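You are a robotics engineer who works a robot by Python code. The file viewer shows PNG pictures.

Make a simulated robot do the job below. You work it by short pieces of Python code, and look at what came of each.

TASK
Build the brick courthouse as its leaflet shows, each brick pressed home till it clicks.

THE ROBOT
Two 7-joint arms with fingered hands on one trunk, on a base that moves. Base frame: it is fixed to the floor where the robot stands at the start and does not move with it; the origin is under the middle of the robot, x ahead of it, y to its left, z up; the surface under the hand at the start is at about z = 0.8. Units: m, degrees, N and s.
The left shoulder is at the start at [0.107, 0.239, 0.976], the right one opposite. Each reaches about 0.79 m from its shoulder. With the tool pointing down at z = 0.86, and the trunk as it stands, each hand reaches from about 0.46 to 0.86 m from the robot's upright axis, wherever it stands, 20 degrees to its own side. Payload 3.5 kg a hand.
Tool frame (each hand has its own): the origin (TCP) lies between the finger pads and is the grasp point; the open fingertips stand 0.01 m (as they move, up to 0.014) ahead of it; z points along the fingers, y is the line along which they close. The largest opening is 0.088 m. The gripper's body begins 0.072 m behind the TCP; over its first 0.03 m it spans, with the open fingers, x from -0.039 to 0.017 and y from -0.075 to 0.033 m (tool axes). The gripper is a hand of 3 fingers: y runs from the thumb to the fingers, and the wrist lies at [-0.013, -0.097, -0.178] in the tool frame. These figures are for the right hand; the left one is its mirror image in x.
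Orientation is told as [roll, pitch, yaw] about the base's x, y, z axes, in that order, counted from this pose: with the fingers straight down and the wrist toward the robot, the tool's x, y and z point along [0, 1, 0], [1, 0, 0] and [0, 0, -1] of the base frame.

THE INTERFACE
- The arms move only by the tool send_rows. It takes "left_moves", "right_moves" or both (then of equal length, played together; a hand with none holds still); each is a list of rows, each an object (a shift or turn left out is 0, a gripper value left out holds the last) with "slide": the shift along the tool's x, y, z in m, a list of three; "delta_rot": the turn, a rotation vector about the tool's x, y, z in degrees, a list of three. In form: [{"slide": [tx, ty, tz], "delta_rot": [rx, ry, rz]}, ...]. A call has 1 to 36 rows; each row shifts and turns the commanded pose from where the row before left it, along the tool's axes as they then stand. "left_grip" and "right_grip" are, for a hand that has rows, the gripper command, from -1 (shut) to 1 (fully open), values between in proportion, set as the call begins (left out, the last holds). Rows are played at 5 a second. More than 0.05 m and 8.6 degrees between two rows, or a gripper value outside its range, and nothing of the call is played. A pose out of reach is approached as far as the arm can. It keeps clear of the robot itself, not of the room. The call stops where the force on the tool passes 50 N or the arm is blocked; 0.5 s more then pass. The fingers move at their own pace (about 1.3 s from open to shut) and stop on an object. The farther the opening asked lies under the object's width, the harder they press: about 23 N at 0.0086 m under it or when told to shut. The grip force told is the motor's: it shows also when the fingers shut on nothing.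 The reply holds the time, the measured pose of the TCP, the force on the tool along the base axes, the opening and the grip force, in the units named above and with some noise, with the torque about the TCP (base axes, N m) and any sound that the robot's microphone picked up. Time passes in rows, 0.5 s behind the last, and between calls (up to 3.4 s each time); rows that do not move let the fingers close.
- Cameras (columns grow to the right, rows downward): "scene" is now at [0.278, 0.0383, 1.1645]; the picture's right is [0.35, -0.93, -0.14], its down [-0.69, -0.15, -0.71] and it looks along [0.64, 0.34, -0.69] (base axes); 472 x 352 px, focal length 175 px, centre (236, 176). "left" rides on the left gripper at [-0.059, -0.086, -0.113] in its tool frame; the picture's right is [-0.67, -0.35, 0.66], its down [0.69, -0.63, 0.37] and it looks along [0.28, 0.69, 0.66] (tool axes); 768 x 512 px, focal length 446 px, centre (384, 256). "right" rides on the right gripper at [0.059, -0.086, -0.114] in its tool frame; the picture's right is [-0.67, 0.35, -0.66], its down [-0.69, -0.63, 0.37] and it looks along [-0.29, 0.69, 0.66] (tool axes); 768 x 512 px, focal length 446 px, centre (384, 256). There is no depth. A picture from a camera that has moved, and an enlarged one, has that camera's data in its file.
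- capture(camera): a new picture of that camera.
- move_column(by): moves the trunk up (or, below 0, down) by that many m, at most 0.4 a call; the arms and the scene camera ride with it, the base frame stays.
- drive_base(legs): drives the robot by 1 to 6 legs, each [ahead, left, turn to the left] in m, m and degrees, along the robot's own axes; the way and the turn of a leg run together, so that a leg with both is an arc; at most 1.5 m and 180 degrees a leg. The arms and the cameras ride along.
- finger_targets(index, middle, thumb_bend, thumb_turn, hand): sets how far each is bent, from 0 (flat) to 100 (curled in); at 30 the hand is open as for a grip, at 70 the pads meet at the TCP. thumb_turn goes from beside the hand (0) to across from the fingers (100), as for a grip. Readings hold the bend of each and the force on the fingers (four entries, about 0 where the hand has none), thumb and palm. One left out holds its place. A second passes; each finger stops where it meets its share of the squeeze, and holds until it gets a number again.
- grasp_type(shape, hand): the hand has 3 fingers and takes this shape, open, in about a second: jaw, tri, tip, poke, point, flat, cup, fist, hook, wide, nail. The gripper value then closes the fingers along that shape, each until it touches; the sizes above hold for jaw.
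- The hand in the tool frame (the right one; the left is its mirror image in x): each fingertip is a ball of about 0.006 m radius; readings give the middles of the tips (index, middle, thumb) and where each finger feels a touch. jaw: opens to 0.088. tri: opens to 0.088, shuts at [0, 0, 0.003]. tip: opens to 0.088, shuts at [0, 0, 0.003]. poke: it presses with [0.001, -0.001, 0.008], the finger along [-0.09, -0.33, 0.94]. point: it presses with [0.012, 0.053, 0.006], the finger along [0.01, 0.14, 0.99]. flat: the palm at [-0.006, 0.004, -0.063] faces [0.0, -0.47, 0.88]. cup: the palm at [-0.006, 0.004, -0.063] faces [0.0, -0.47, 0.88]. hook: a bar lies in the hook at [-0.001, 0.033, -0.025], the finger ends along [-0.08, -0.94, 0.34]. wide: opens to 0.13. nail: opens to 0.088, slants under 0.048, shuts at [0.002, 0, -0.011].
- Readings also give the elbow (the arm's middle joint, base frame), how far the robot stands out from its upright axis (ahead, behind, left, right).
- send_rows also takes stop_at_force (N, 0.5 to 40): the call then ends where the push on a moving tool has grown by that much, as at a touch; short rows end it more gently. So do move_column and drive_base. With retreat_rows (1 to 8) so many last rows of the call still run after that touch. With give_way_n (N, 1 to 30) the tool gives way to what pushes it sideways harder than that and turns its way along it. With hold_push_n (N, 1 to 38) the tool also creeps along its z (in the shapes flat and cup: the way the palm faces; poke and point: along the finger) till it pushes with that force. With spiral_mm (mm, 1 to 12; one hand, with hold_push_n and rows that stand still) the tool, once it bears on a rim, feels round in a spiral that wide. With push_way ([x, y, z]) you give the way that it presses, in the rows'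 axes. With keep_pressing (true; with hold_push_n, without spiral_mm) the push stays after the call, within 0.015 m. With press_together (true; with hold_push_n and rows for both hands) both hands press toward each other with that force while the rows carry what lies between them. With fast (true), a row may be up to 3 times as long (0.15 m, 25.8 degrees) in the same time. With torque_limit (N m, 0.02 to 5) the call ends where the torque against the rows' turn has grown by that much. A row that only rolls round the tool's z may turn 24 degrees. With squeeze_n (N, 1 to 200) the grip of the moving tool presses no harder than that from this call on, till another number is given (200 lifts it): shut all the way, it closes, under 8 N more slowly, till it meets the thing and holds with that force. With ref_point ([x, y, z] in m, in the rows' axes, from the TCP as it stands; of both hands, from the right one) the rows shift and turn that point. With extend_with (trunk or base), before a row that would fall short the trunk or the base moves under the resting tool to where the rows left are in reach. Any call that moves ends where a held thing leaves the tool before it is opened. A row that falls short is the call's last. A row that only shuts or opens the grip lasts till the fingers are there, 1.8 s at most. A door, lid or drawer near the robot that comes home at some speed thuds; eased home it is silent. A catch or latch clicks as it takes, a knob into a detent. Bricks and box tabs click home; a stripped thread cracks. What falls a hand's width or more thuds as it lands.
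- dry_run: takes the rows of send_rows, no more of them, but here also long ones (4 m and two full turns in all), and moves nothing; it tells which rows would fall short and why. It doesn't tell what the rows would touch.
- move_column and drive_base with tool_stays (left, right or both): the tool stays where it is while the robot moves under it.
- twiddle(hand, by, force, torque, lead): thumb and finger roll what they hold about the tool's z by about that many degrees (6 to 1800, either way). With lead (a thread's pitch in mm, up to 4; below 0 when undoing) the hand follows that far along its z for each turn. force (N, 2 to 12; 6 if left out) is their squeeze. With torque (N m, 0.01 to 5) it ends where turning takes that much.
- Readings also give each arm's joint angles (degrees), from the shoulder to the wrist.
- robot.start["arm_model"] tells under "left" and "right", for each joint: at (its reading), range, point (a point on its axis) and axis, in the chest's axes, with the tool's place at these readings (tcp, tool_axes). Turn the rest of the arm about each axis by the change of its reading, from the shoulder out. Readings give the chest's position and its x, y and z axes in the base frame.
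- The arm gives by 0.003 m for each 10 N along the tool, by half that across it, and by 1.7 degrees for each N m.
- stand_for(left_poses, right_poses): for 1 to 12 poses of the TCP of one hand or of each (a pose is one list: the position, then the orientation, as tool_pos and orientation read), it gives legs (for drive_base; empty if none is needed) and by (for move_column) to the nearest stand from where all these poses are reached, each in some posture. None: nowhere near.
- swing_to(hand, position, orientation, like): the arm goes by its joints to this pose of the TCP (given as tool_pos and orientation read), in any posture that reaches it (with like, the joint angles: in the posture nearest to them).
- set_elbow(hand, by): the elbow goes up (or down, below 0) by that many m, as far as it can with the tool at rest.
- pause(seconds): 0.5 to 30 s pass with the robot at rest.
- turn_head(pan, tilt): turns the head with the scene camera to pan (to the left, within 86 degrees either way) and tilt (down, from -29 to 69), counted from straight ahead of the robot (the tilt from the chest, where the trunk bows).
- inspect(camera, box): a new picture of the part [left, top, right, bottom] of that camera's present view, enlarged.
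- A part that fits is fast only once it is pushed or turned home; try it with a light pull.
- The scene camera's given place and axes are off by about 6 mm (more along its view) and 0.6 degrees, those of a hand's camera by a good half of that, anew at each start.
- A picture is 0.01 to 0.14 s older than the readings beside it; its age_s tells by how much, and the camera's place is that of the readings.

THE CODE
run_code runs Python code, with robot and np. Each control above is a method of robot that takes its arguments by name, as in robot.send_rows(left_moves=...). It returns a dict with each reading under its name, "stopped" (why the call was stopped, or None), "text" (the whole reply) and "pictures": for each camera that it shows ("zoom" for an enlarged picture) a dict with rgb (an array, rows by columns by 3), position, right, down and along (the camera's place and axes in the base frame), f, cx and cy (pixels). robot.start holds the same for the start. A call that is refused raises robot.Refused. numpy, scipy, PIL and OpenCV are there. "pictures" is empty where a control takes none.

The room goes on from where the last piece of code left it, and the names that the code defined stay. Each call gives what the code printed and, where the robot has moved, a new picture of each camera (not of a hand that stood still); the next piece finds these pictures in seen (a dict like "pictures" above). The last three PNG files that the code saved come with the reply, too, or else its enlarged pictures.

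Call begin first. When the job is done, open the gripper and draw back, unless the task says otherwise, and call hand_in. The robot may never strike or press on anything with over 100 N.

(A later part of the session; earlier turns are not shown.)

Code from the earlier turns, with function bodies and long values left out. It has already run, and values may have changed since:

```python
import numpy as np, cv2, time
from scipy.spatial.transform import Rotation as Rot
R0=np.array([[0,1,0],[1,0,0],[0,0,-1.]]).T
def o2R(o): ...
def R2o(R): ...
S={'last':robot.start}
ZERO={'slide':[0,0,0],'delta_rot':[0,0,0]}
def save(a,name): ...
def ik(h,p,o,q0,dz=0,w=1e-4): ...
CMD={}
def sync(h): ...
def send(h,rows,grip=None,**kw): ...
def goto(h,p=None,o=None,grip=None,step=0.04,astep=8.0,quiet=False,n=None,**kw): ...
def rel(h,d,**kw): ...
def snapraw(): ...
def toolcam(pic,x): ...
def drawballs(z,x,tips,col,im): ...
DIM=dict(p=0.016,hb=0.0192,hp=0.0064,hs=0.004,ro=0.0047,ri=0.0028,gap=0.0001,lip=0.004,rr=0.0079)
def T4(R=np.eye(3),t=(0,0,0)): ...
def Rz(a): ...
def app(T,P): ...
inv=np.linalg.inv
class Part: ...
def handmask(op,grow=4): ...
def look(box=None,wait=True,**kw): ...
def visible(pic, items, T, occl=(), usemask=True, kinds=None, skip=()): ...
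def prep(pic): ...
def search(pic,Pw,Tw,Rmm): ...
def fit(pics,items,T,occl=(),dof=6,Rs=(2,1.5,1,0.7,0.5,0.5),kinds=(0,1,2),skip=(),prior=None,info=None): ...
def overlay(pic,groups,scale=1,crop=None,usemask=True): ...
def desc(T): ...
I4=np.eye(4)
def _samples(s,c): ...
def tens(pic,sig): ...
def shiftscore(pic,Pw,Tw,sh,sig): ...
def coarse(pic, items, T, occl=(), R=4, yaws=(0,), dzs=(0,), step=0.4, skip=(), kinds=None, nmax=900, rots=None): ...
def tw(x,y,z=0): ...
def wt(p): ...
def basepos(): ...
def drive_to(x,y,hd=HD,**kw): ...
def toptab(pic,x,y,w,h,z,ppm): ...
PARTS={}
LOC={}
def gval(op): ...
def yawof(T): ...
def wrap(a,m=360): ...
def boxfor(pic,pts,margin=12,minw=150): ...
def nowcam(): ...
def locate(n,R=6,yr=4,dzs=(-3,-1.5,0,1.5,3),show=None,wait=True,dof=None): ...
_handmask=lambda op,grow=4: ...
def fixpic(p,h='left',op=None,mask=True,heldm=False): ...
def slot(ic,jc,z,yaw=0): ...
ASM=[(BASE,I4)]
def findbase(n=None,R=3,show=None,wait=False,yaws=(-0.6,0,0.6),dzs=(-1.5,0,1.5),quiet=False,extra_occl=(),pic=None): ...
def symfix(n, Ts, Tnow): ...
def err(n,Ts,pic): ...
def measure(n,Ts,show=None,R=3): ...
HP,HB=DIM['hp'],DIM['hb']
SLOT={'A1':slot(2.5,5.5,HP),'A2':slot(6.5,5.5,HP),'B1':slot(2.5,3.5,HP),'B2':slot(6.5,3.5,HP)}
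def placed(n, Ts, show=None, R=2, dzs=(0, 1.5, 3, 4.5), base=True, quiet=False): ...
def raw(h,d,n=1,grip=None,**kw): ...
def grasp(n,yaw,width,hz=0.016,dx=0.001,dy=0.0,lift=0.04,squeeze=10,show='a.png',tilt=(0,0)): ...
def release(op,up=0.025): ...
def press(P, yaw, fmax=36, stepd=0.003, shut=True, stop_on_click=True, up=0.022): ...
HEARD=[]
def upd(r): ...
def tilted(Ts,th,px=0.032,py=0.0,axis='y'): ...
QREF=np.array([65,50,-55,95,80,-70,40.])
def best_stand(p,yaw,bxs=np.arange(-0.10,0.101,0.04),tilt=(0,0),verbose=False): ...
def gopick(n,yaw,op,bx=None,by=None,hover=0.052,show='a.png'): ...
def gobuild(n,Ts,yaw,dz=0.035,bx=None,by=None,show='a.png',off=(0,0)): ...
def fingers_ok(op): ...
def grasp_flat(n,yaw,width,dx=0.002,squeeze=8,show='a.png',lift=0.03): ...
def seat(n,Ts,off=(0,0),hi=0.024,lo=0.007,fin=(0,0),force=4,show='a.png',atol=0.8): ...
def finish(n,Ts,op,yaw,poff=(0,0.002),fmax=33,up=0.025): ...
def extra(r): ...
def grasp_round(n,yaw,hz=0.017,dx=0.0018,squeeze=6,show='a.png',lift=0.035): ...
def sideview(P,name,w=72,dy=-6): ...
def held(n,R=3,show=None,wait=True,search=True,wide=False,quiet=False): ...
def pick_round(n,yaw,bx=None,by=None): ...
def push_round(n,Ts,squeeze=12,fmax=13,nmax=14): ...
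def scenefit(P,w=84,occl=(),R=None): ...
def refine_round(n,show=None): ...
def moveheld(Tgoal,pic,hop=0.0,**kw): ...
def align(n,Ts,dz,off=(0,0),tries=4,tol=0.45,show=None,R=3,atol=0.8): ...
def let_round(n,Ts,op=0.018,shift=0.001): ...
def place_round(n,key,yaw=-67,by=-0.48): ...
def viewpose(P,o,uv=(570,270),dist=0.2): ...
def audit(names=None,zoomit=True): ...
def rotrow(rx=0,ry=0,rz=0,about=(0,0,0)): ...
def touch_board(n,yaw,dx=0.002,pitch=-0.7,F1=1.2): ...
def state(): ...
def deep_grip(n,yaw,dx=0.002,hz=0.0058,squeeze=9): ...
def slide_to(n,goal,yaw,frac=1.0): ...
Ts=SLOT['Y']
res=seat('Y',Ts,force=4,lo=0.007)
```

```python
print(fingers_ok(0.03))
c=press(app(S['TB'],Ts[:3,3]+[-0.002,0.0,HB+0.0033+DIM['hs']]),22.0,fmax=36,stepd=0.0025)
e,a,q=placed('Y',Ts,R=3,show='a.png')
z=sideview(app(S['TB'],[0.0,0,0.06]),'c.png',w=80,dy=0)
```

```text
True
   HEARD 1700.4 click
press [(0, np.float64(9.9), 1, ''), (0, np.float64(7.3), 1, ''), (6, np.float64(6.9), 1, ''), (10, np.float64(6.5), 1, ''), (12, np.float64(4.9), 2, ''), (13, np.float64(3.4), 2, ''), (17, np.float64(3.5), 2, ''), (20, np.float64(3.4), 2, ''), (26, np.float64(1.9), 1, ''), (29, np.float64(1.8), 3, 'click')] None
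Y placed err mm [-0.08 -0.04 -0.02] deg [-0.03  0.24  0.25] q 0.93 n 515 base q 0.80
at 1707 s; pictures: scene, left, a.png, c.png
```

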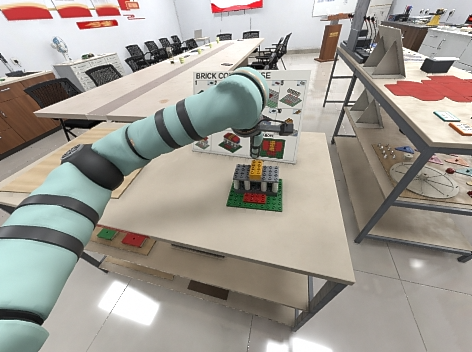

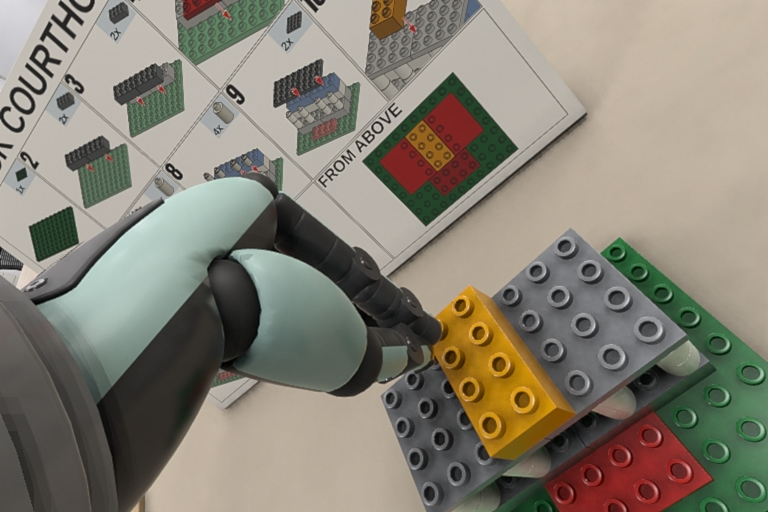

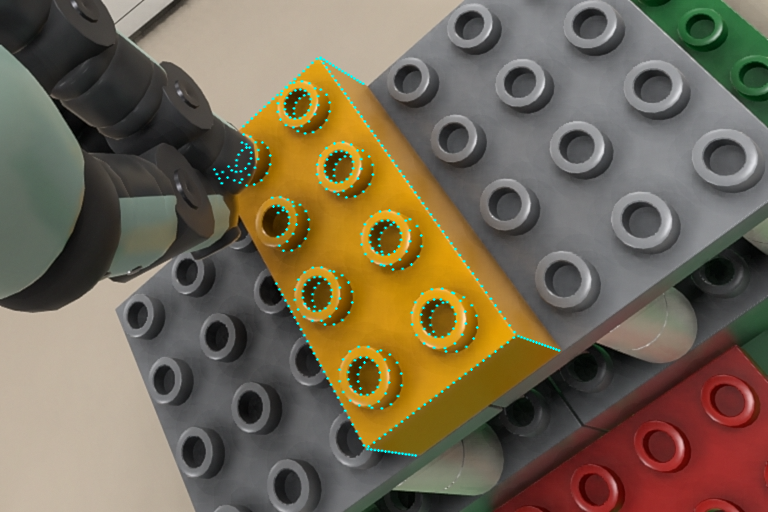

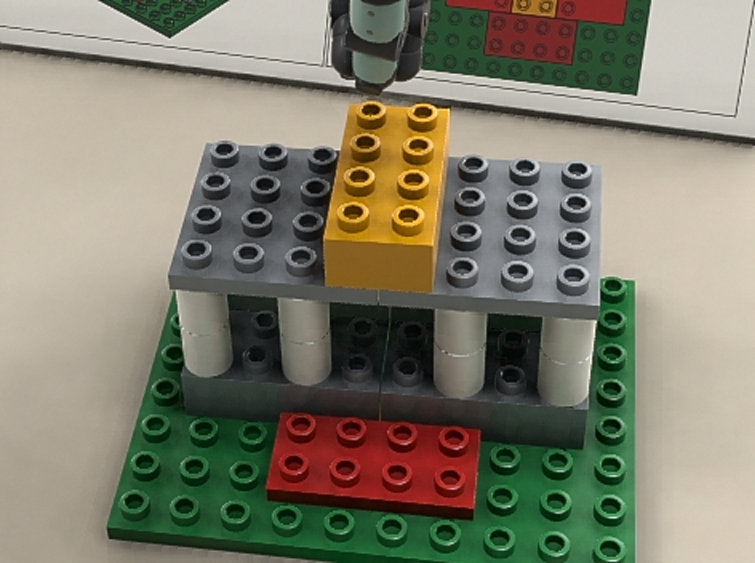

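```python
ASM.append((PARTS['Y'],SLOT['Y']))
SLOT['SL']=slot(2,4.5,2*HP+3*HB,yaw=180); SLOT['SR']=slot(7,4.5,2*HP+3*HB,yaw=0)
print([l for l in S['last']['text'].split('\n') if l.startswith(('stands','trunk','chest'))])
def stand_ik(p,yaw,bx,by,hd,dz=0,q0=None):
    b=S['last']['robot x, y, heading']; B0=T4(Rz(b[2]),[b[0],b[1],0]); B1=T4(Rz(hd),tw(bx,by))
    pp=app(B0@inv(B1),p); yy=yaw+b[2]-hd
    if q0 is None:
        q0=QREF.copy(); yr=yy-(b[2]-18); q0[6]=np.clip(70+1.3*(yr),-60,140); q0[4]=np.clip(80-0.5*yr,50,130)
    return ik('left',pp,[0,0,yy],q0,dz=dz,w=2e-3)
def search_stand(p,yaw,bxs,dys,hds,dzs,top=5):
    x,y=wt(p); out=[]
    for hd in hds:
        for dz in dzs:
            for bx in bxs:
                for dy in dys:
                    q,e,m=stand_ik(p,yaw,bx,y-dy,hd,dz)
                    if e<1.5e-3: out.append((min(m,38)-0.25*abs(q[3]-90)-max(0,35-abs(q[5]))-0.5*max(0,25-q[1]),hd,dz,bx,round(y-dy,3),q.round()))
    out.sort(key=lambda t:-t[0])
    for hd in hds:
        for dz in dzs:
            for o in [o for o in out if o[1]==hd and o[2]==dz][:2]: print(round(o[0]),o[1:])
print('S2'); search_stand(LOC['S2'][:3,3]+[0,0,0.016],-73.4,[0.10],[0,0.08,0.16,0.24,0.32],[18,3,-12],[0,-0.06,-0.1])
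print('S1'); search_stand(LOC['S1'][:3,3]+[0,0,0.016],68.7,[-0.05,0,0.05,0.1],[0.08,0.16,0.24,0.32,0.4],[18,33],[0])
```

```text
['trunk travel left (down, up): [-0.106, 0.349]', 'stands out: [0.661, 0.254, 0.413, 0.541]', 'chest position: [0.1998, -0.4732, 1.0141]', 'chest axes: [[0.9014, 0.2941, -0.3179], [-0.31, 0.9507, 0.0006], [0.3024, 0.098, 0.9481]]']
S2
17 (3, 0, 0.1, np.float64(0.13), array([  86.,   37.,   -4.,   33.,  105., -118.,  -35.]))
12 (3, 0, 0.1, np.float64(0.05), array([  84.,   43.,   -1.,   29.,  109., -125.,  -39.]))
15 (3, -0.06, 0.1, np.float64(0.13), array([  92.,   39.,   -7.,   32.,  111., -124.,  -29.]))
10 (3, -0.06, 0.1, np.float64(0.05), array([  91.,   46.,   -5.,   28.,  115., -131.,  -32.]))
9 (3, -0.1, 0.1, np.float64(0.13), array([  98.,   40.,   -6.,   27.,  111., -129.,  -26.]))
2 (3, -0.1, 0.1, np.float64(0.05), array([  98.,   46.,   -2.,   22.,  112., -136.,  -30.]))
30 (-12, 0, 0.1, np.float64(0.21), array([  66.,   55.,   -9.,   59.,  119., -111.,  -22.]))
30 (-12, 0, 0.1, np.float64(0.13), array([  59.,   62.,   -4.,   59.,  126., -115.,  -26.]))
30 (-12, -0.06, 0.1, np.float64(0.21), array([  73.,   60.,  -13.,   59.,  126., -115.,  -16.]))
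22 (-12, -0.06, 0.1, np.float64(0.13), array([  66.,   68.,   -9.,   58.,  134., -120.,  -20.]))
25 (-12, -0.1, 0.1, np.float64(0.21), array([  79.,   62.,  -16.,   56.,  130., -119.,  -12.]))
17 (-12, -0.1, 0.1, np.float64(0.13), array([  72.,   70.,  -13.,   56.,  138., -123.,  -16.]))
S1
37 (18, 0, 0, np.float64(-0.129), array([  97.,   66.,  -77.,   88.,   90., -104.,  130.]))
37 (18, 0, 0, np.float64(-0.209), array([ 87.,  72., -66.,  84.,  85., -99., 116.]))
36 (33, 0, 0.1, np.float64(-0.209), array([  98.,   63.,  -77.,   96.,   88., -103.,  127.]))
36 (33, 0, 0.05, np.float64(-0.129), array([ 104.,   46.,  -80.,   83.,   91., -106.,  131.]))
at 1707 s; pictures: none, as the robot has not moved
```

```python
DIM['lip']=0.0058
for n in('S1','S2'): PARTS[n]=Part('slope',3,4,n)
pic,q=gopick('S1',68.7,0.076,bx=0.0,by=-0.13,hover=0.05); print(fingers_ok(0.076))
```

```text
base at [ 0.    -0.126 18.2  ] None []
left t 1716.3 pos [0.5747, 0.3884, 0.8598] ori [0.1, -0.1, 68.6] F [-0.6, 0.9, -0.1] M [0.02, 0.02, -0.01] open 0.0768 gf 0.1 stopped None
[89.5, 63.5, -60.2, 87.8, 91.6, -118.7, 130.7] [0.256, 0.3964, 1.0152]
S1 at (575.4 388.0 806.9)mm rpy(0.00 0.00 -21.28) score 0.56 q 0.78
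True
at 1717 s; pictures: scene, right, left, a.png
```

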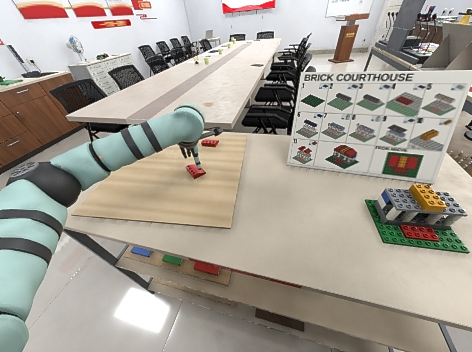

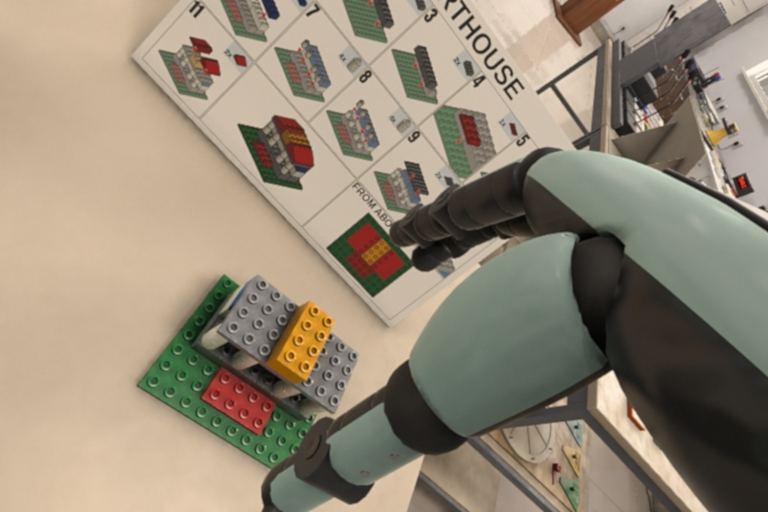

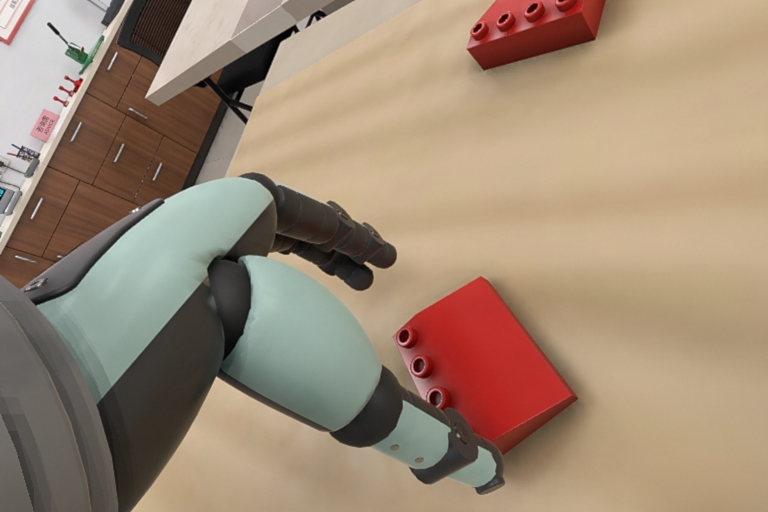

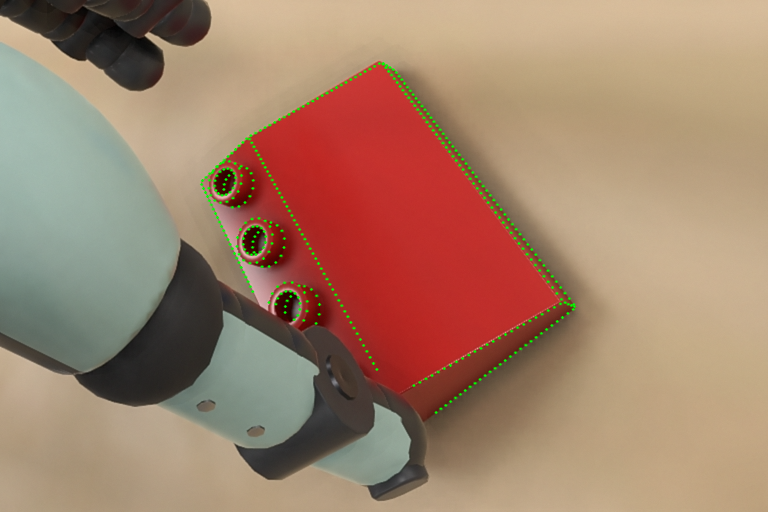

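```python
def mkslope(n,lip):
    DIM['lip']=lip; p=Part('slope',3,4,n)
    m=~((np.abs(p.P[:,0]-(-p.a+DIM['p']))<1e-5)&(np.abs(p.P[:,2]-p.h)<1e-6)&(p.K==0)&(np.abs(p.T[:,1])>0.9))
    p.P,p.T,p.K=p.P[m],p.T[m],p.K[m]; return p
pic=look(boxfor(nowcam(),app(LOC['S1'],PARTS['S1'].P),margin=20,minw=200))
for lip in (0.005,0.0055,0.006,0.0064,0.007,0.0075,0.008):
    p=mkslope('S1',lip); inf={}; T,q=fit(pic,[(p,I4)],LOC['S1'],dof=4,Rs=(1,0.8,0.6,0.5,0.4,0.4),kinds=None,info=inf)
    P,Tn,K,I=visible(pic,[(p,I4)],T); s=shiftscore(pic,app(T,P),Tn@T[:3,:3].T,np.zeros((1,2)),0.7)[0]
    print(lip,desc(T),'q %.2f med %.3f s %.3f'%(q,inf['med'],s))
save(pic['rgb'],'b.png')
```

```text
0.005 (575.5 388.0 806.7)mm rpy(0.00 0.00 -21.29) q 0.77 med 0.066 s 0.701
0.0055 (575.4 388.0 806.6)mm rpy(0.00 0.00 -21.29) q 0.88 med 0.074 s 0.723
0.006 (575.4 388.0 806.7)mm rpy(0.00 0.00 -21.28) q 0.92 med 0.055 s 0.750
0.0064 (575.5 387.9 806.7)mm rpy(0.00 0.00 -21.28) q 0.95 med 0.032 s 0.767
0.007 (575.5 387.9 806.6)mm rpy(0.00 0.00 -21.38) q 0.94 med 0.049 s 0.769
0.0075 (575.4 387.9 806.6)mm rpy(0.00 0.00 -21.45) q 0.94 med 0.077 s 0.752
0.008 (575.4 388.0 806.5)mm rpy(0.00 0.00 -21.41) q 0.83 med 0.066 s 0.725
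at 1718 s; pictures: scene, b.png
```

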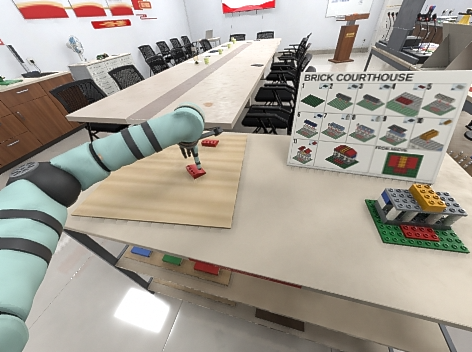

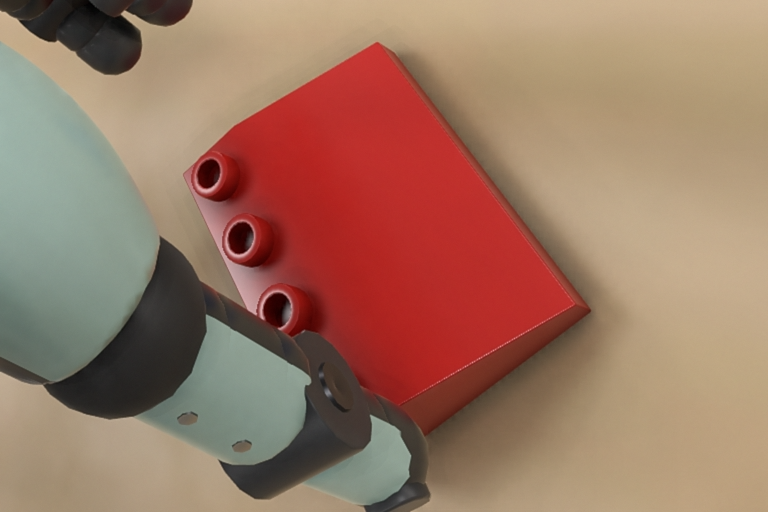

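```python
for n in('S1','S2'): PARTS[n]=mkslope(n,0.0064)
pic,q=locate('S1',R=2)
grasp('S1',yawof(LOC['S1'])+90,0.064,hz=0.0135,dx=-0.003,squeeze=9,lift=0.015)
upd(robot.pause(seconds=5)); held('S1',show='a.png'); state()
```

```text
S1 at (575.5 387.9 806.7)mm rpy(0.00 0.00 -21.27) score 0.64 q 0.95
left t 1724.6 pos [0.5721, 0.3908, 0.8195] ori [0.0, -0.1, 68.6] F [0.9, 0.0, -0.5] M [-0.02, 0.02, -0.03] open 0.059 gf 9.3 stopped None
[[-0.0051, 0.0342, 0.0031], [0.0103, 0.0351, 0.0029], [-0.0001, -0.0364, 0.0031]] [4.7, 4.1, 0.0, 0.1, 8.9, 0.0]
S1 held (-1.6 -2.7 -10.7)mm rpy(-0.14 -1.10 -89.36) score 0.48 q 0.97 n 195
S1 held (-1.5 -3.0 -10.8)mm rpy(-0.07 -1.19 -88.99) score 0.53 q 0.96 n 196
op 0.0588 F [-0.59, 0.02, -0.28] ff [4.6, 3.8, 0.0, 0.1, 8.5, 0.0] touch [[-0.0052, 0.0309, 0.0028], [0.0099, 0.0312, 0.0019], [0.0001, -0.0336, 0.003]] tips [[-0.0051, 0.0342, 0.0031], [0.0103, 0.0351, 0.0029], [-0.0001, -0.0364, 0.0031]]
at 1732 s; pictures: scene, left, a.png
```

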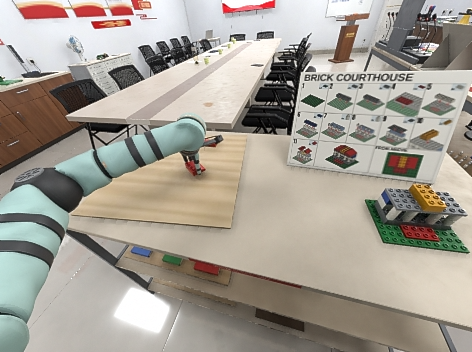

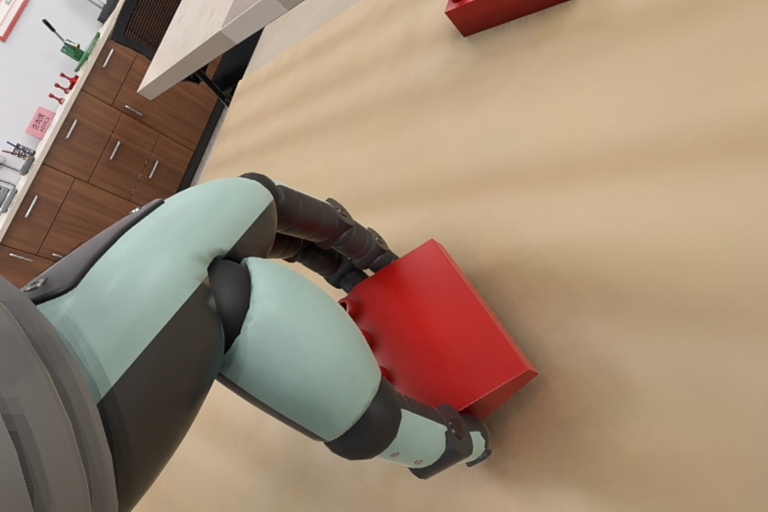

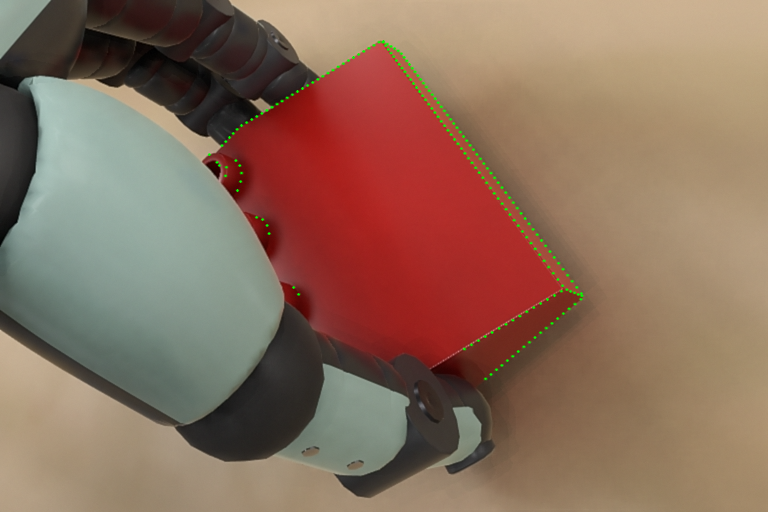

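```python
S['zc']=0.935
Ts=SLOT['SR']
gobuild('S1',Ts,21.5,dz=0.04,bx=-0.03,by=-0.55,off=(0.003,0))
state()
```

```text
base at [-0.03  -0.545 18.3  ] None []
left t 1740.0 pos [0.7151, -0.2548, 0.9237] ori [0.1, 0.0, 21.5] F [-0.1, -0.3, -0.7] M [0.01, 0.03, 0.02] open 0.0587 gf 9.2 stopped None
[98.3, 46.7, -54.3, 96.7, 93.4, -115.0, 105.9] [0.4245, -0.0768, 1.022]
S1 held (-1.5 -3.4 -10.7)mm rpy(-0.07 -1.98 -88.72) score 0.58 q 1.00 n 199
base (683.2 -224.5 799.7)mm rpy(-0.02 -0.04 -67.96) score 0.65 q 0.75 n 994
(array([ 3.5609,  0.1332, 41.8757]), array([-0.0046, -1.8032,  0.8304]))
op 0.0587 F [-0.07, -0.01, -0.11] ff [4.4, 3.9, 0.0, 0.0, 8.3, 0.0] touch [[-0.0054, 0.0313, 0.0027], [0.0088, 0.0312, 0.003], [0.0005, -0.0333, 0.0032]] tips [[-0.0043, 0.0338, 0.003], [0.0091, 0.0343, 0.0034], [-0.0001, -0.0364, 0.0031]]
at 1741 s; pictures: scene, right, left, a.png
```

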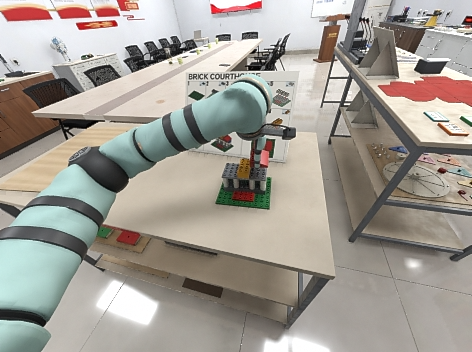

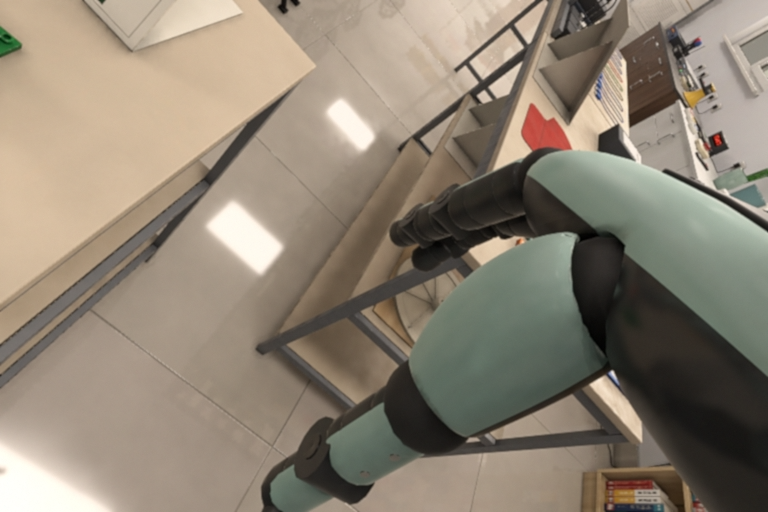

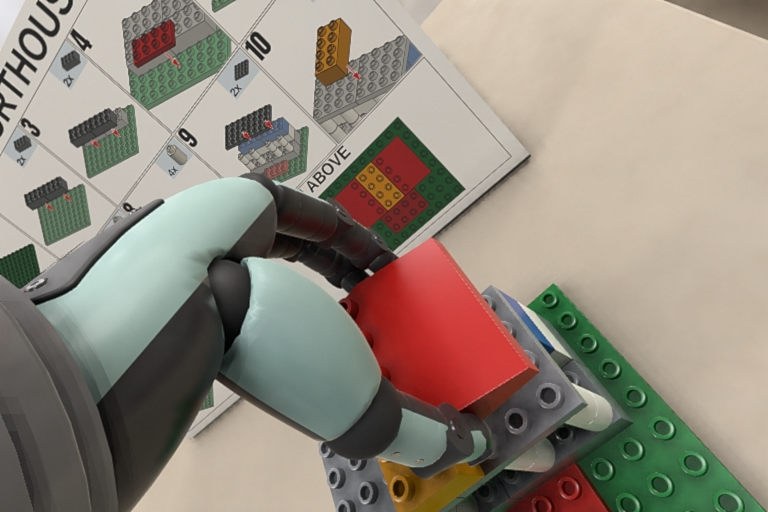

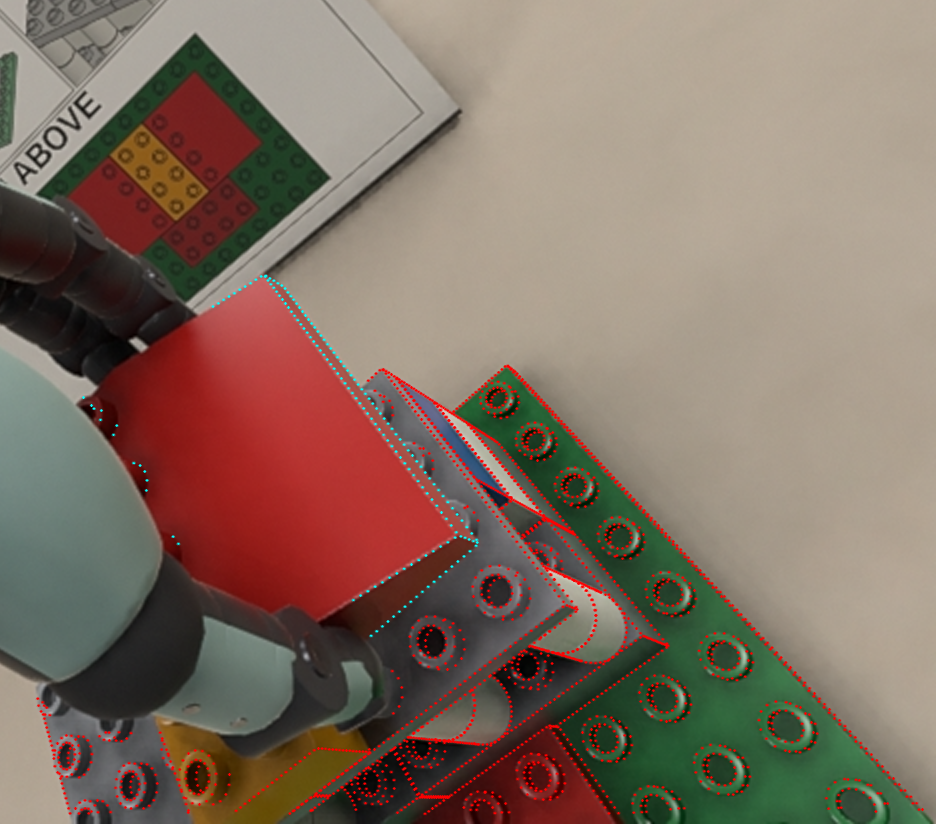

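```python
align('S1',Ts,0.026,off=(0.003,0),tol=0.9,tries=3,atol=1.0)
align('S1',Ts,0.008,off=(0.002,0),tol=0.7,tries=3,atol=0.9)
def scenecheck(n,show='c.png'):
    p=PARTS[n]; hp,q=held(n,quiet=True); findbase(n,quiet=True); T=hp['Tt']@S['H']
    z,qs,s,d=scenefit(app(S['TB'],[0,0,0.05]),occl=[(p,T)]); occl=[(a,S['TB']@b) for a,b in ASM]
    print('scene q %.2f s %.2f'%(qs,s),d.round(1))
    save(overlay(z,[(ASM,S['TB'],[(p,T)],(255,255,0)),([(p,I4)],T,occl,(0,255,255))],2),show); return z,T
z,T=scenecheck('S1')
```

```text
err mm [ 3.6   0.03 42.03] deg [-0.06 -1.79  0.9 ] q 1.00 0.76 F [0.08, 0.06, -0.12] H (-1.6 -3.4 -10.7)mm rpy(-0.12 -1.96 -88.66)
  err mm [ 3.67  0.39 25.41] deg [ 0.1  -0.31  0.4 ] q 0.99 0.79 F [-0.19, 0.17, -0.59] H (-1.6 -3.5 -10.7)mm rpy(-0.02 -2.10 -88.66)
  err mm [ 3.43  0.42 25.46] deg [ 0.1  -0.3   0.08] q 0.98 0.80 F [-0.25, 0.02, -0.18] H (-1.6 -3.3 -10.7)mm rpy(-0.02 -2.08 -88.98)
  err mm [ 2.1  -0.69  9.47] deg [-0.3  -0.24 -0.18] q 0.96 0.83 F [-0.09, 0.21, -0.1] H (-2.0 -3.2 -10.2)mm rpy(-0.39 -1.99 -89.23)
  err mm [1.59 0.12 6.66] deg [-0.42  0.86  0.04] q 1.00 0.84 F [-0.09, 0.1, -0.6] H (-1.4 -3.0 -11.3)mm rpy(-0.52 -0.91 -89.01)
scene q 0.83 s 0.59 [ 6.4  3.8 -2.3]
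at 1747 s; pictures: scene, left, c.png
```

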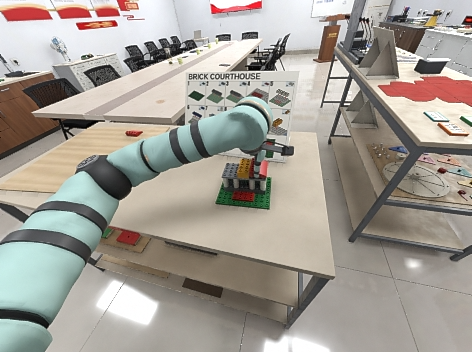

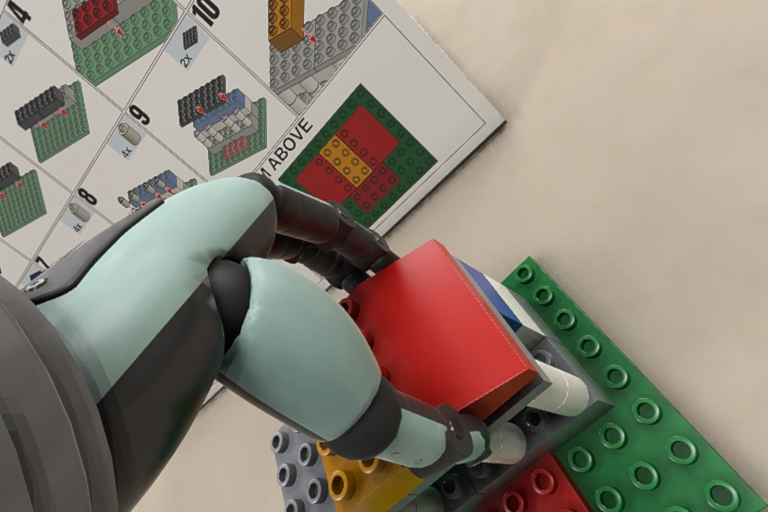

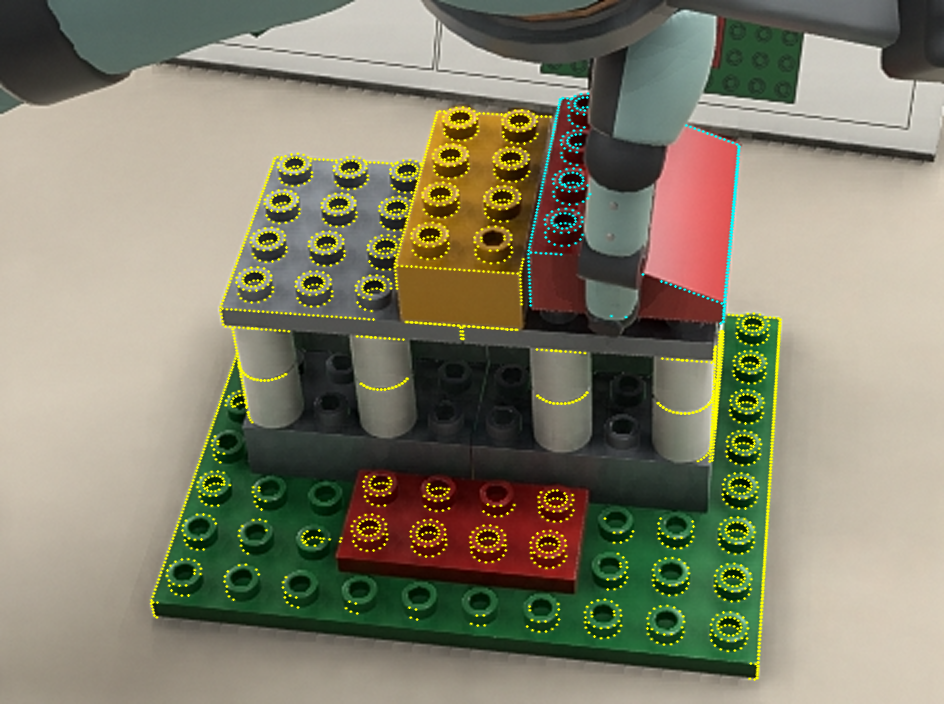

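```python
def joint(n,Ts,show=None):
    p=PARTS[n]; H0=S['H'].copy(); hp,q=held(n,quiet=True,search=False); pic=findbase(n,quiet=True); T=hp['Tt']@S['H']
    z,qs,s,d=scenefit(app(S['TB'],[0,0,0.052]),occl=[(p,T)],w=76); occl=[(a,S['TB']@b) for a,b in ASM]
    inf={}; T2,q2=fit([hp,z],[(p,I4)],T,occl=[(a,Tw) for a,Tw in occl if a.name=='Y'],dof=6,Rs=(1,0.8,0.6,0.5,0.5,0.4),kinds=None,info=inf)
    S['H']=inv(hp['Tt'])@T2; e,a,Tg=err(n,Ts,pic)
    print('  joint err',e.round(2),a.round(2),'q %.2f n %d scene q %.2f'%(q2,inf['n'],qs),'H',desc(T4(R0)@S['H']),'F',S['last']['left_mean force'])
    if show: save(overlay(z,[(ASM,S['TB'],[(p,T2)],(255,255,0)),([(p,I4)],T2,occl,(0,255,255))],2),show)
    return pic,e,a,Tg
for k in range(3): pic,e,a,Tg=joint('S1',Ts,show='c.png')
```

```text
joint err [ 1.86 -0.45  7.27] [-1.02  0.13  0.17] q 0.81 n 498 scene q 0.82 H (-1.9 -3.2 -10.8)mm rpy(-1.13 -1.63 -88.87) F [0.23, 0.59, -0.05]
  joint err [ 1.86 -0.43  7.26] [-0.99  0.13  0.15] q 0.82 n 501 scene q 0.82 H (-1.9 -3.2 -10.8)mm rpy(-1.10 -1.62 -88.89) F [-0.01, 0.28, -0.06]
  joint err [ 1.87 -0.44  7.28] [-0.98  0.13  0.15] q 0.83 n 503 scene q 0.82 H (-1.9 -3.2 -10.8)mm rpy(-1.10 -1.61 -88.88) F [0.45, 0.19, -0.52]
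at 1749 s; pictures: scene, c.png
```

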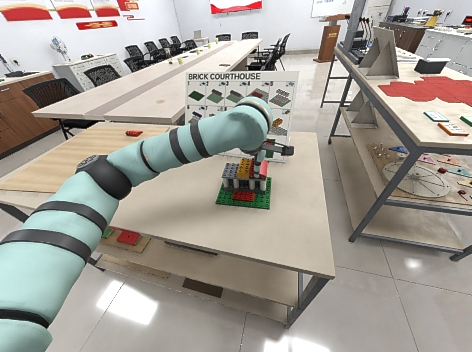

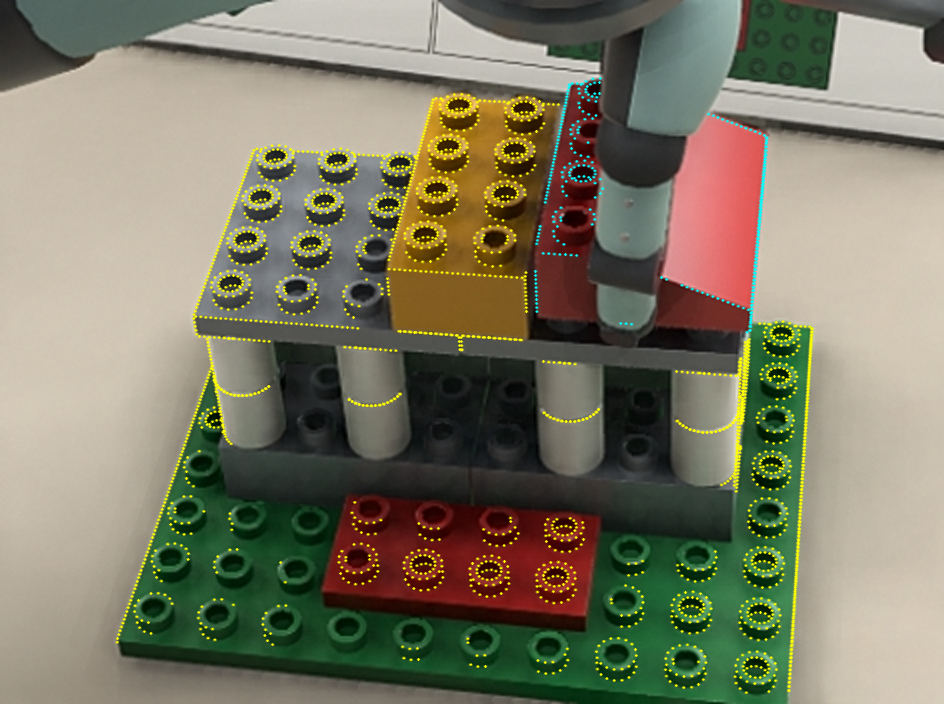

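```python
def jalign(n,Ts,dz,off=(0,0),tries=5,tol=0.4,atol=0.7):
    for k in range(tries):
        pic,e,a,Tg=joint(n,Ts); d=e-[off[0]*1000,off[1]*1000,dz*1000]
        if np.abs(d[:2]).max()<tol and abs(d[2])<1.2 and np.abs(a).max()<atol: return True
        if k<tries-1:
            g=np.where(np.abs(d)>1.5,0.95,0.8); ga=np.where(np.abs(a)>1.5,1.0,np.where(np.abs(a)>atol*0.6,0.7,0))
            Tn=inv(S['TB'])@pic['Tt']@S['H']
            Tgo=T4(Rot.from_rotvec(np.radians(-a*ga)).as_matrix()@Tn[:3,:3],Tn[:3,3]-d*g/1000)
            moveheld(S['TB']@Tgo,pic,hop=0.004,step=0.015)
    return False
if jalign('S1',Ts,0.007,off=(0.0002,0)):
    r=rel('left',[0,0,-0.009],step=0.001,stop_at_force=4,quiet=True)
    pic,e,a,Tg=joint('S1',Ts,show='c.png')
```

```text
joint err [ 1.87 -0.44  7.29] [-1.    0.16  0.16] q 0.82 n 484 scene q 0.82 H (-1.9 -3.2 -10.7)mm rpy(-1.11 -1.60 -88.88) F [0.21, 0.41, -0.61]
  joint err [1.29 0.91 6.7 ] [-0.5   0.05  0.21] q 0.82 n 491 scene q 0.81 H (-1.9 -3.3 -10.7)mm rpy(-1.04 -1.82 -88.82) F [-0.42, 0.29, 0.18]
  joint err [-0.08 -0.56  6.76] [-0.06  0.34  0.11] q 0.81 n 484 scene q 0.82 H (-1.7 -3.2 -11.0)mm rpy(-1.02 -1.67 -88.93) F [0.19, -0.11, 0.13]
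  joint err [ 0.02 -0.33  6.91] [-0.04  0.38  0.31] q 0.82 n 469 scene q 0.82 H (-1.8 -3.3 -10.8)mm rpy(-1.01 -1.61 -88.73) F [0.19, -0.08, -0.27]
  joint err [-0.25  0.27  3.35] [ 0.11 -0.2   0.03] q 0.78 n 495 scene q 0.81 H (-1.5 -3.1 -10.6)mm rpy(-0.84 -2.20 -88.82) F [-0.7, 1.02, 1.67]
at 1757 s; pictures: scene, left, c.png
```

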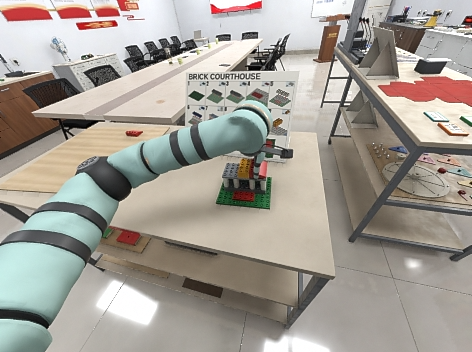

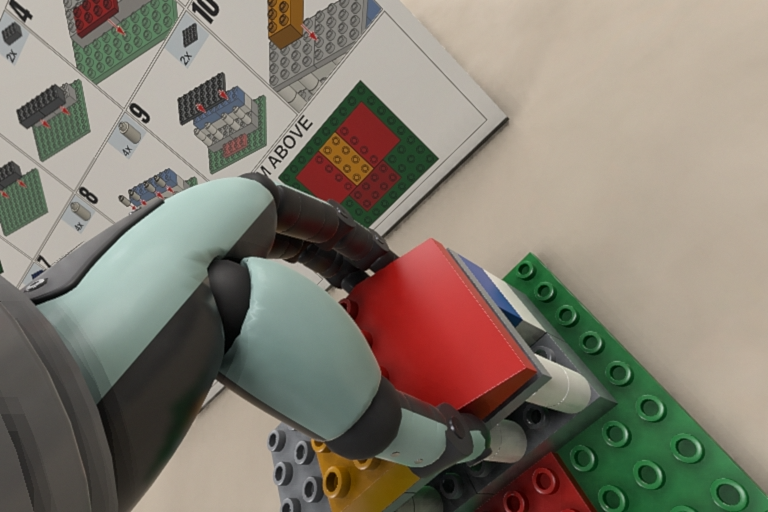

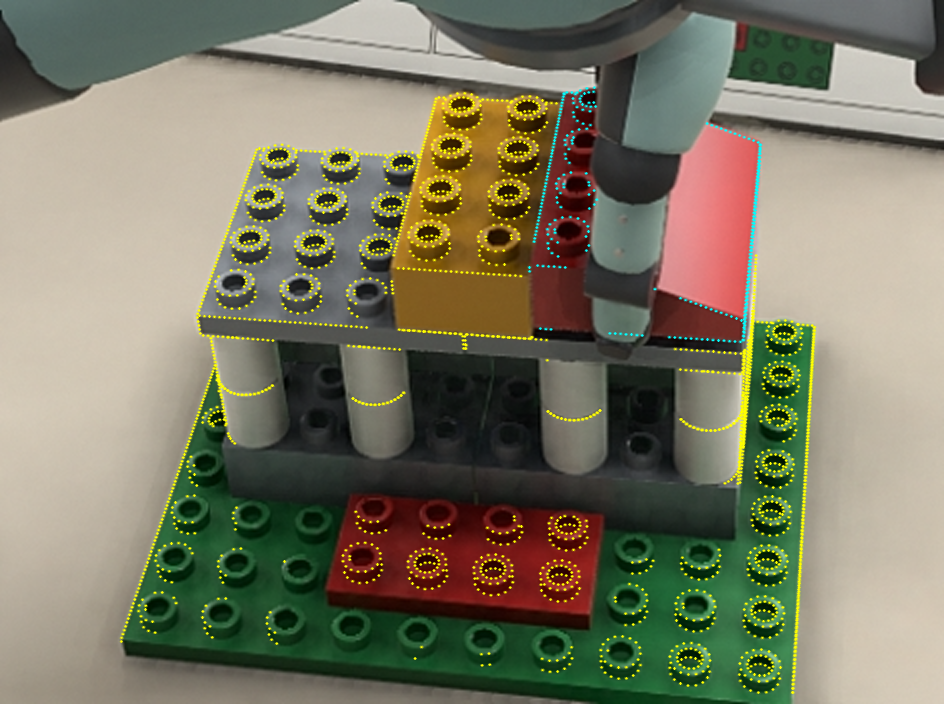

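```python
release(0.075,up=0.035); e,a,q=placed('S1',Ts,R=2,show='a.png')
def slope_pose(Ts,xl,yl,zoff,yaw_off,roll):
    # contact point on the sloped face at local (xl,yl); tool leaning downhill by roll
    T=S['TB']@Ts; zl=HB-(xl+0.00775)/0.0315*(HB-0.0064)+zoff
    P=app(T,[xl,yl,zl]); R=Rot.from_rotvec(T[:3,1]*np.radians(roll)).as_matrix()@o2R([0,0,yawof(T)+yaw_off])
    return P,R
def pstep(d):
    r=raw('left',[0,0,-d]); F=r['left_ft_force']
    print('  F',F,'z %.1f'%(r['left_tool_pos'][2]*1000),'ff',r['left_finger forces'],'tips',(np.array(r['left_fingertips'])*1000).round(0).astype(int).tolist(),r.get('heard',''),r['stopped']); return r
if np.abs(e[:2]).max()<0.7 and e[2]<3.9:
    r=send('left',[ZERO]*3,gval(0.006),squeeze_n=8); r=send('left',[ZERO]*3,-1)
    P,R=slope_pose(Ts,0.001,0,0.0033,90,21); p=P-R@[0.001,0.0015,0.0092]; print(R2o(R))
    goto('left',np.r_[p[:2],p[2]+0.03],R,quiet=True); r=goto('left',p+[0,0,0.006],R,step=0.01); print(r['left_joint angles']); state()
    down=0
    for k in range(6):
        r=pstep(0.002); down+=0.002
        if r['left_ft_force'][2]>5: break
z=sideview(app(S['TB'],[0.01,0,0.07]),'c.png',w=80,dy=0)
```

```text
left t 1758.5 pos [0.7152, -0.2528, 0.8838] ori [2.0, -0.8, 21.0] F [0.2, 0.7, 0.2] M [0.0, -0.01, 0.01] open 0.0748 gf 0.0 stopped None
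S1 placed err mm [-0.15  0.27  3.06] deg [ 0.08 -0.54  0.02] q 0.99 n 363 base q 0.78
[21.      0.0017 22.0903]
left t 1765.6 pos [0.7142, -0.2615, 0.904] ori [20.9, -0.3, 21.9] F [-0.3, -0.5, 1.0] M [0.01, 0.0, -0.02] open 0.0 gf 8.0 stopped None
[106.6, 38.3, -67.9, 89.4, 98.3, -129.9, 110.6]
op 0.0 F [-0.05, -0.09, 0.02] ff [0.0, 0.0, 0.0, 0.0, 0.0, 0.0] touch None tips [[-0.0034, 0.004, 0.0034], [0.0091, 0.0022, 0.0028], [0.0014, -0.0028, 0.0019]]
  F [-0.1, -0.4, -0.8] z 901.7 ff [0.0, 0.0, 0.0, 0.0, 0.0, 0.0] tips [[-3, 4, 3], [9, 2, 3], [1, -3, 2]]  None
  F [-0.1, 0.0, 0.0] z 899.8 ff [0.0, 0.1, 0.0, 0.0, 0.0, 0.0] tips [[-3, 4, 3], [9, 2, 3], [1, -3, 2]]  None
  F [0.7, -0.1, -0.4] z 898.2 ff [0.0, 0.1, 0.0, 0.0, 0.0, 0.0] tips [[-3, 4, 3], [9, 2, 3], [1, -3, 2]]  None
  F [1.5, -1.9, 4.4] z 897.8 ff [0.1, 0.0, 0.0, 0.0, 0.0, 0.0] tips [[-3, 4, 3], [9, 2, 3], [1, -3, 2]]  None
  F [2.3, -1.8, 8.6] z 897.6 ff [11.0, 0.0, 0.0, 0.0, 0.0, 0.0] tips [[-4, 3, 3], [9, 2, 3], [1, -3, 2]]  None
at 1769 s; pictures: scene, left, a.png, c.png
```

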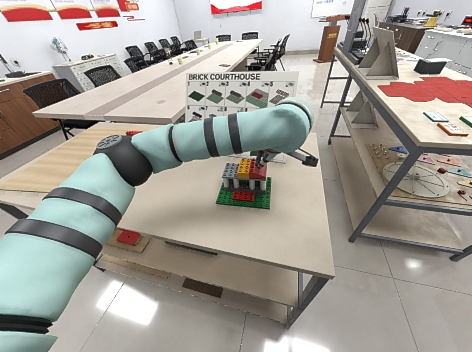

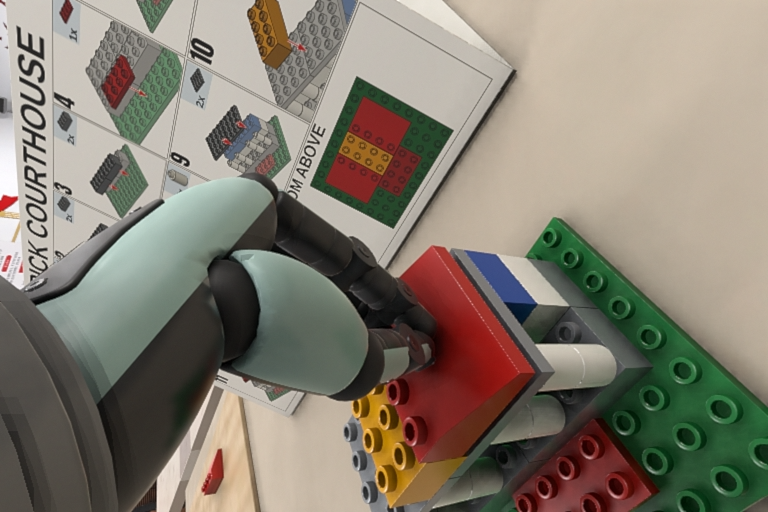

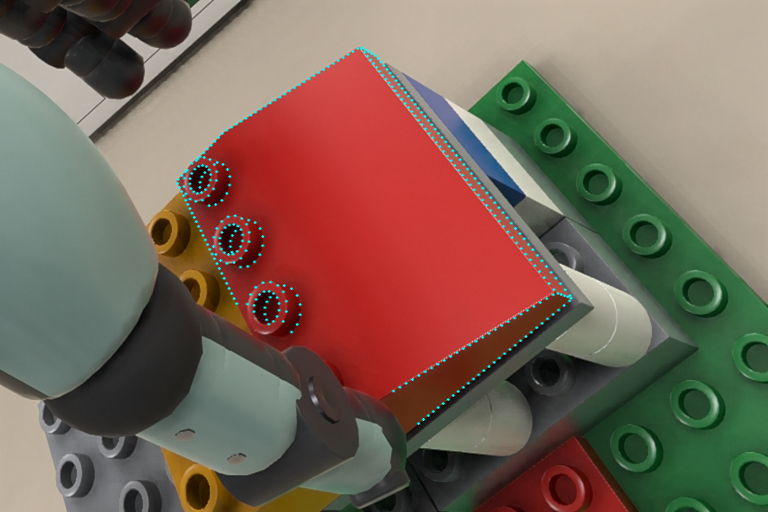

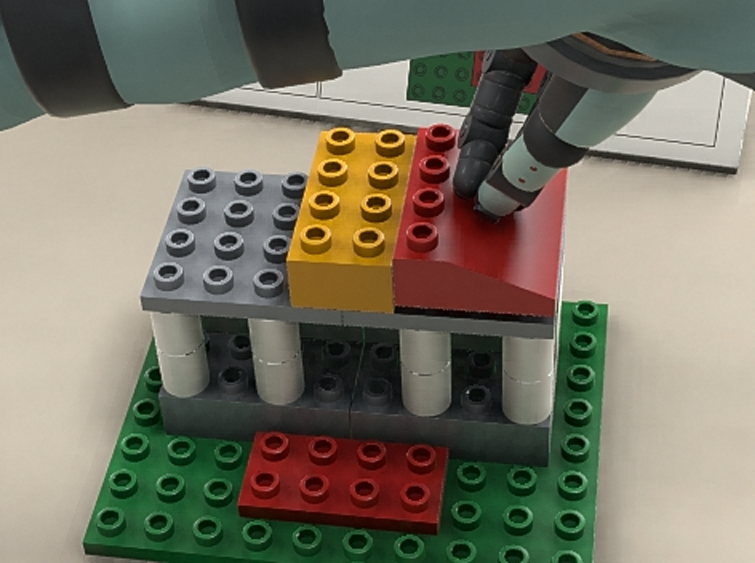

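```python
n0=len(HEARD)
for k in range(12):
    r=pstep(0.002); down+=0.002; F=r['left_ft_force']
    if len(HEARD)>n0 or F[2]>37 or r['stopped'] or np.hypot(F[0],F[1])>11: break
z=sideview(app(S['TB'],[0.01,0,0.07]),'b.png',w=80,dy=0)
raw('left',[0,0,down],n=5); raw('left',[0,0,0.025],n=2)
goto('left',CMD['left'][0]+[0,0,0.005],[0,0,22],quiet=True)
e,a,q=placed('S1',Ts,R=2,show='a.png')
z=sideview(app(S['TB'],[0.01,0,0.07]),'c.png',w=80,dy=0)
```

```text
F [1.9, -0.3, 12.3] z 897.3 ff [12.7, 0.0, 0.1, 0.1, 0.1, 0.0] tips [[-4, 3, 3], [9, 2, 3], [1, -2, 1]]  None
  F [0.4, -1.0, 15.6] z 897.5 ff [11.7, 0.0, 0.0, 0.1, 14.8, 0.0] tips [[-4, 3, 3], [9, 2, 3], [2, -2, 3]]  None
  F [0.2, -2.7, 19.1] z 897.2 ff [12.8, 0.0, 0.0, 0.1, 17.5, 0.0] tips [[-4, 3, 3], [8, 2, 2], [2, -2, 3]]  None
  F [0.6, -2.4, 21.5] z 895.8 ff [13.6, 0.0, 0.0, 0.0, 17.8, 0.1] tips [[-4, 3, 3], [8, 2, 2], [2, -3, 1]]  None
  F [0.5, -2.5, 25.6] z 895.5 ff [14.0, 0.0, 0.0, 0.0, 20.2, 0.1] tips [[-4, 3, 3], [8, 2, 2], [2, -2, 0]]  None
  F [1.0, -3.1, 27.4] z 893.6 ff [15.0, 0.1, 0.0, 0.0, 22.2, 0.0] tips [[-4, 3, 3], [8, 2, 2], [2, -2, 0]]  None
  F [1.3, -1.7, 28.5] z 893.4 ff [15.3, 0.1, 0.0, 0.0, 23.1, 0.1] tips [[-4, 3, 3], [8, 2, 2], [2, -2, 0]]  None
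   HEARD 1772.5 click
  F [1.2, -2.8, 31.2] z 892.1 ff [17.9, 0.0, 0.1, 0.1, 25.2, 0.0] tips [[-4, 3, 3], [9, 3, 2], [4, -1, 1]] click None
S1 placed err mm [-1.06  1.22 -1.71] deg [ 0.94  0.07 -0.17] q 0.95 n 212 base q 0.78
at 1777 s; pictures: scene, left, b.png, a.png, c.png
```

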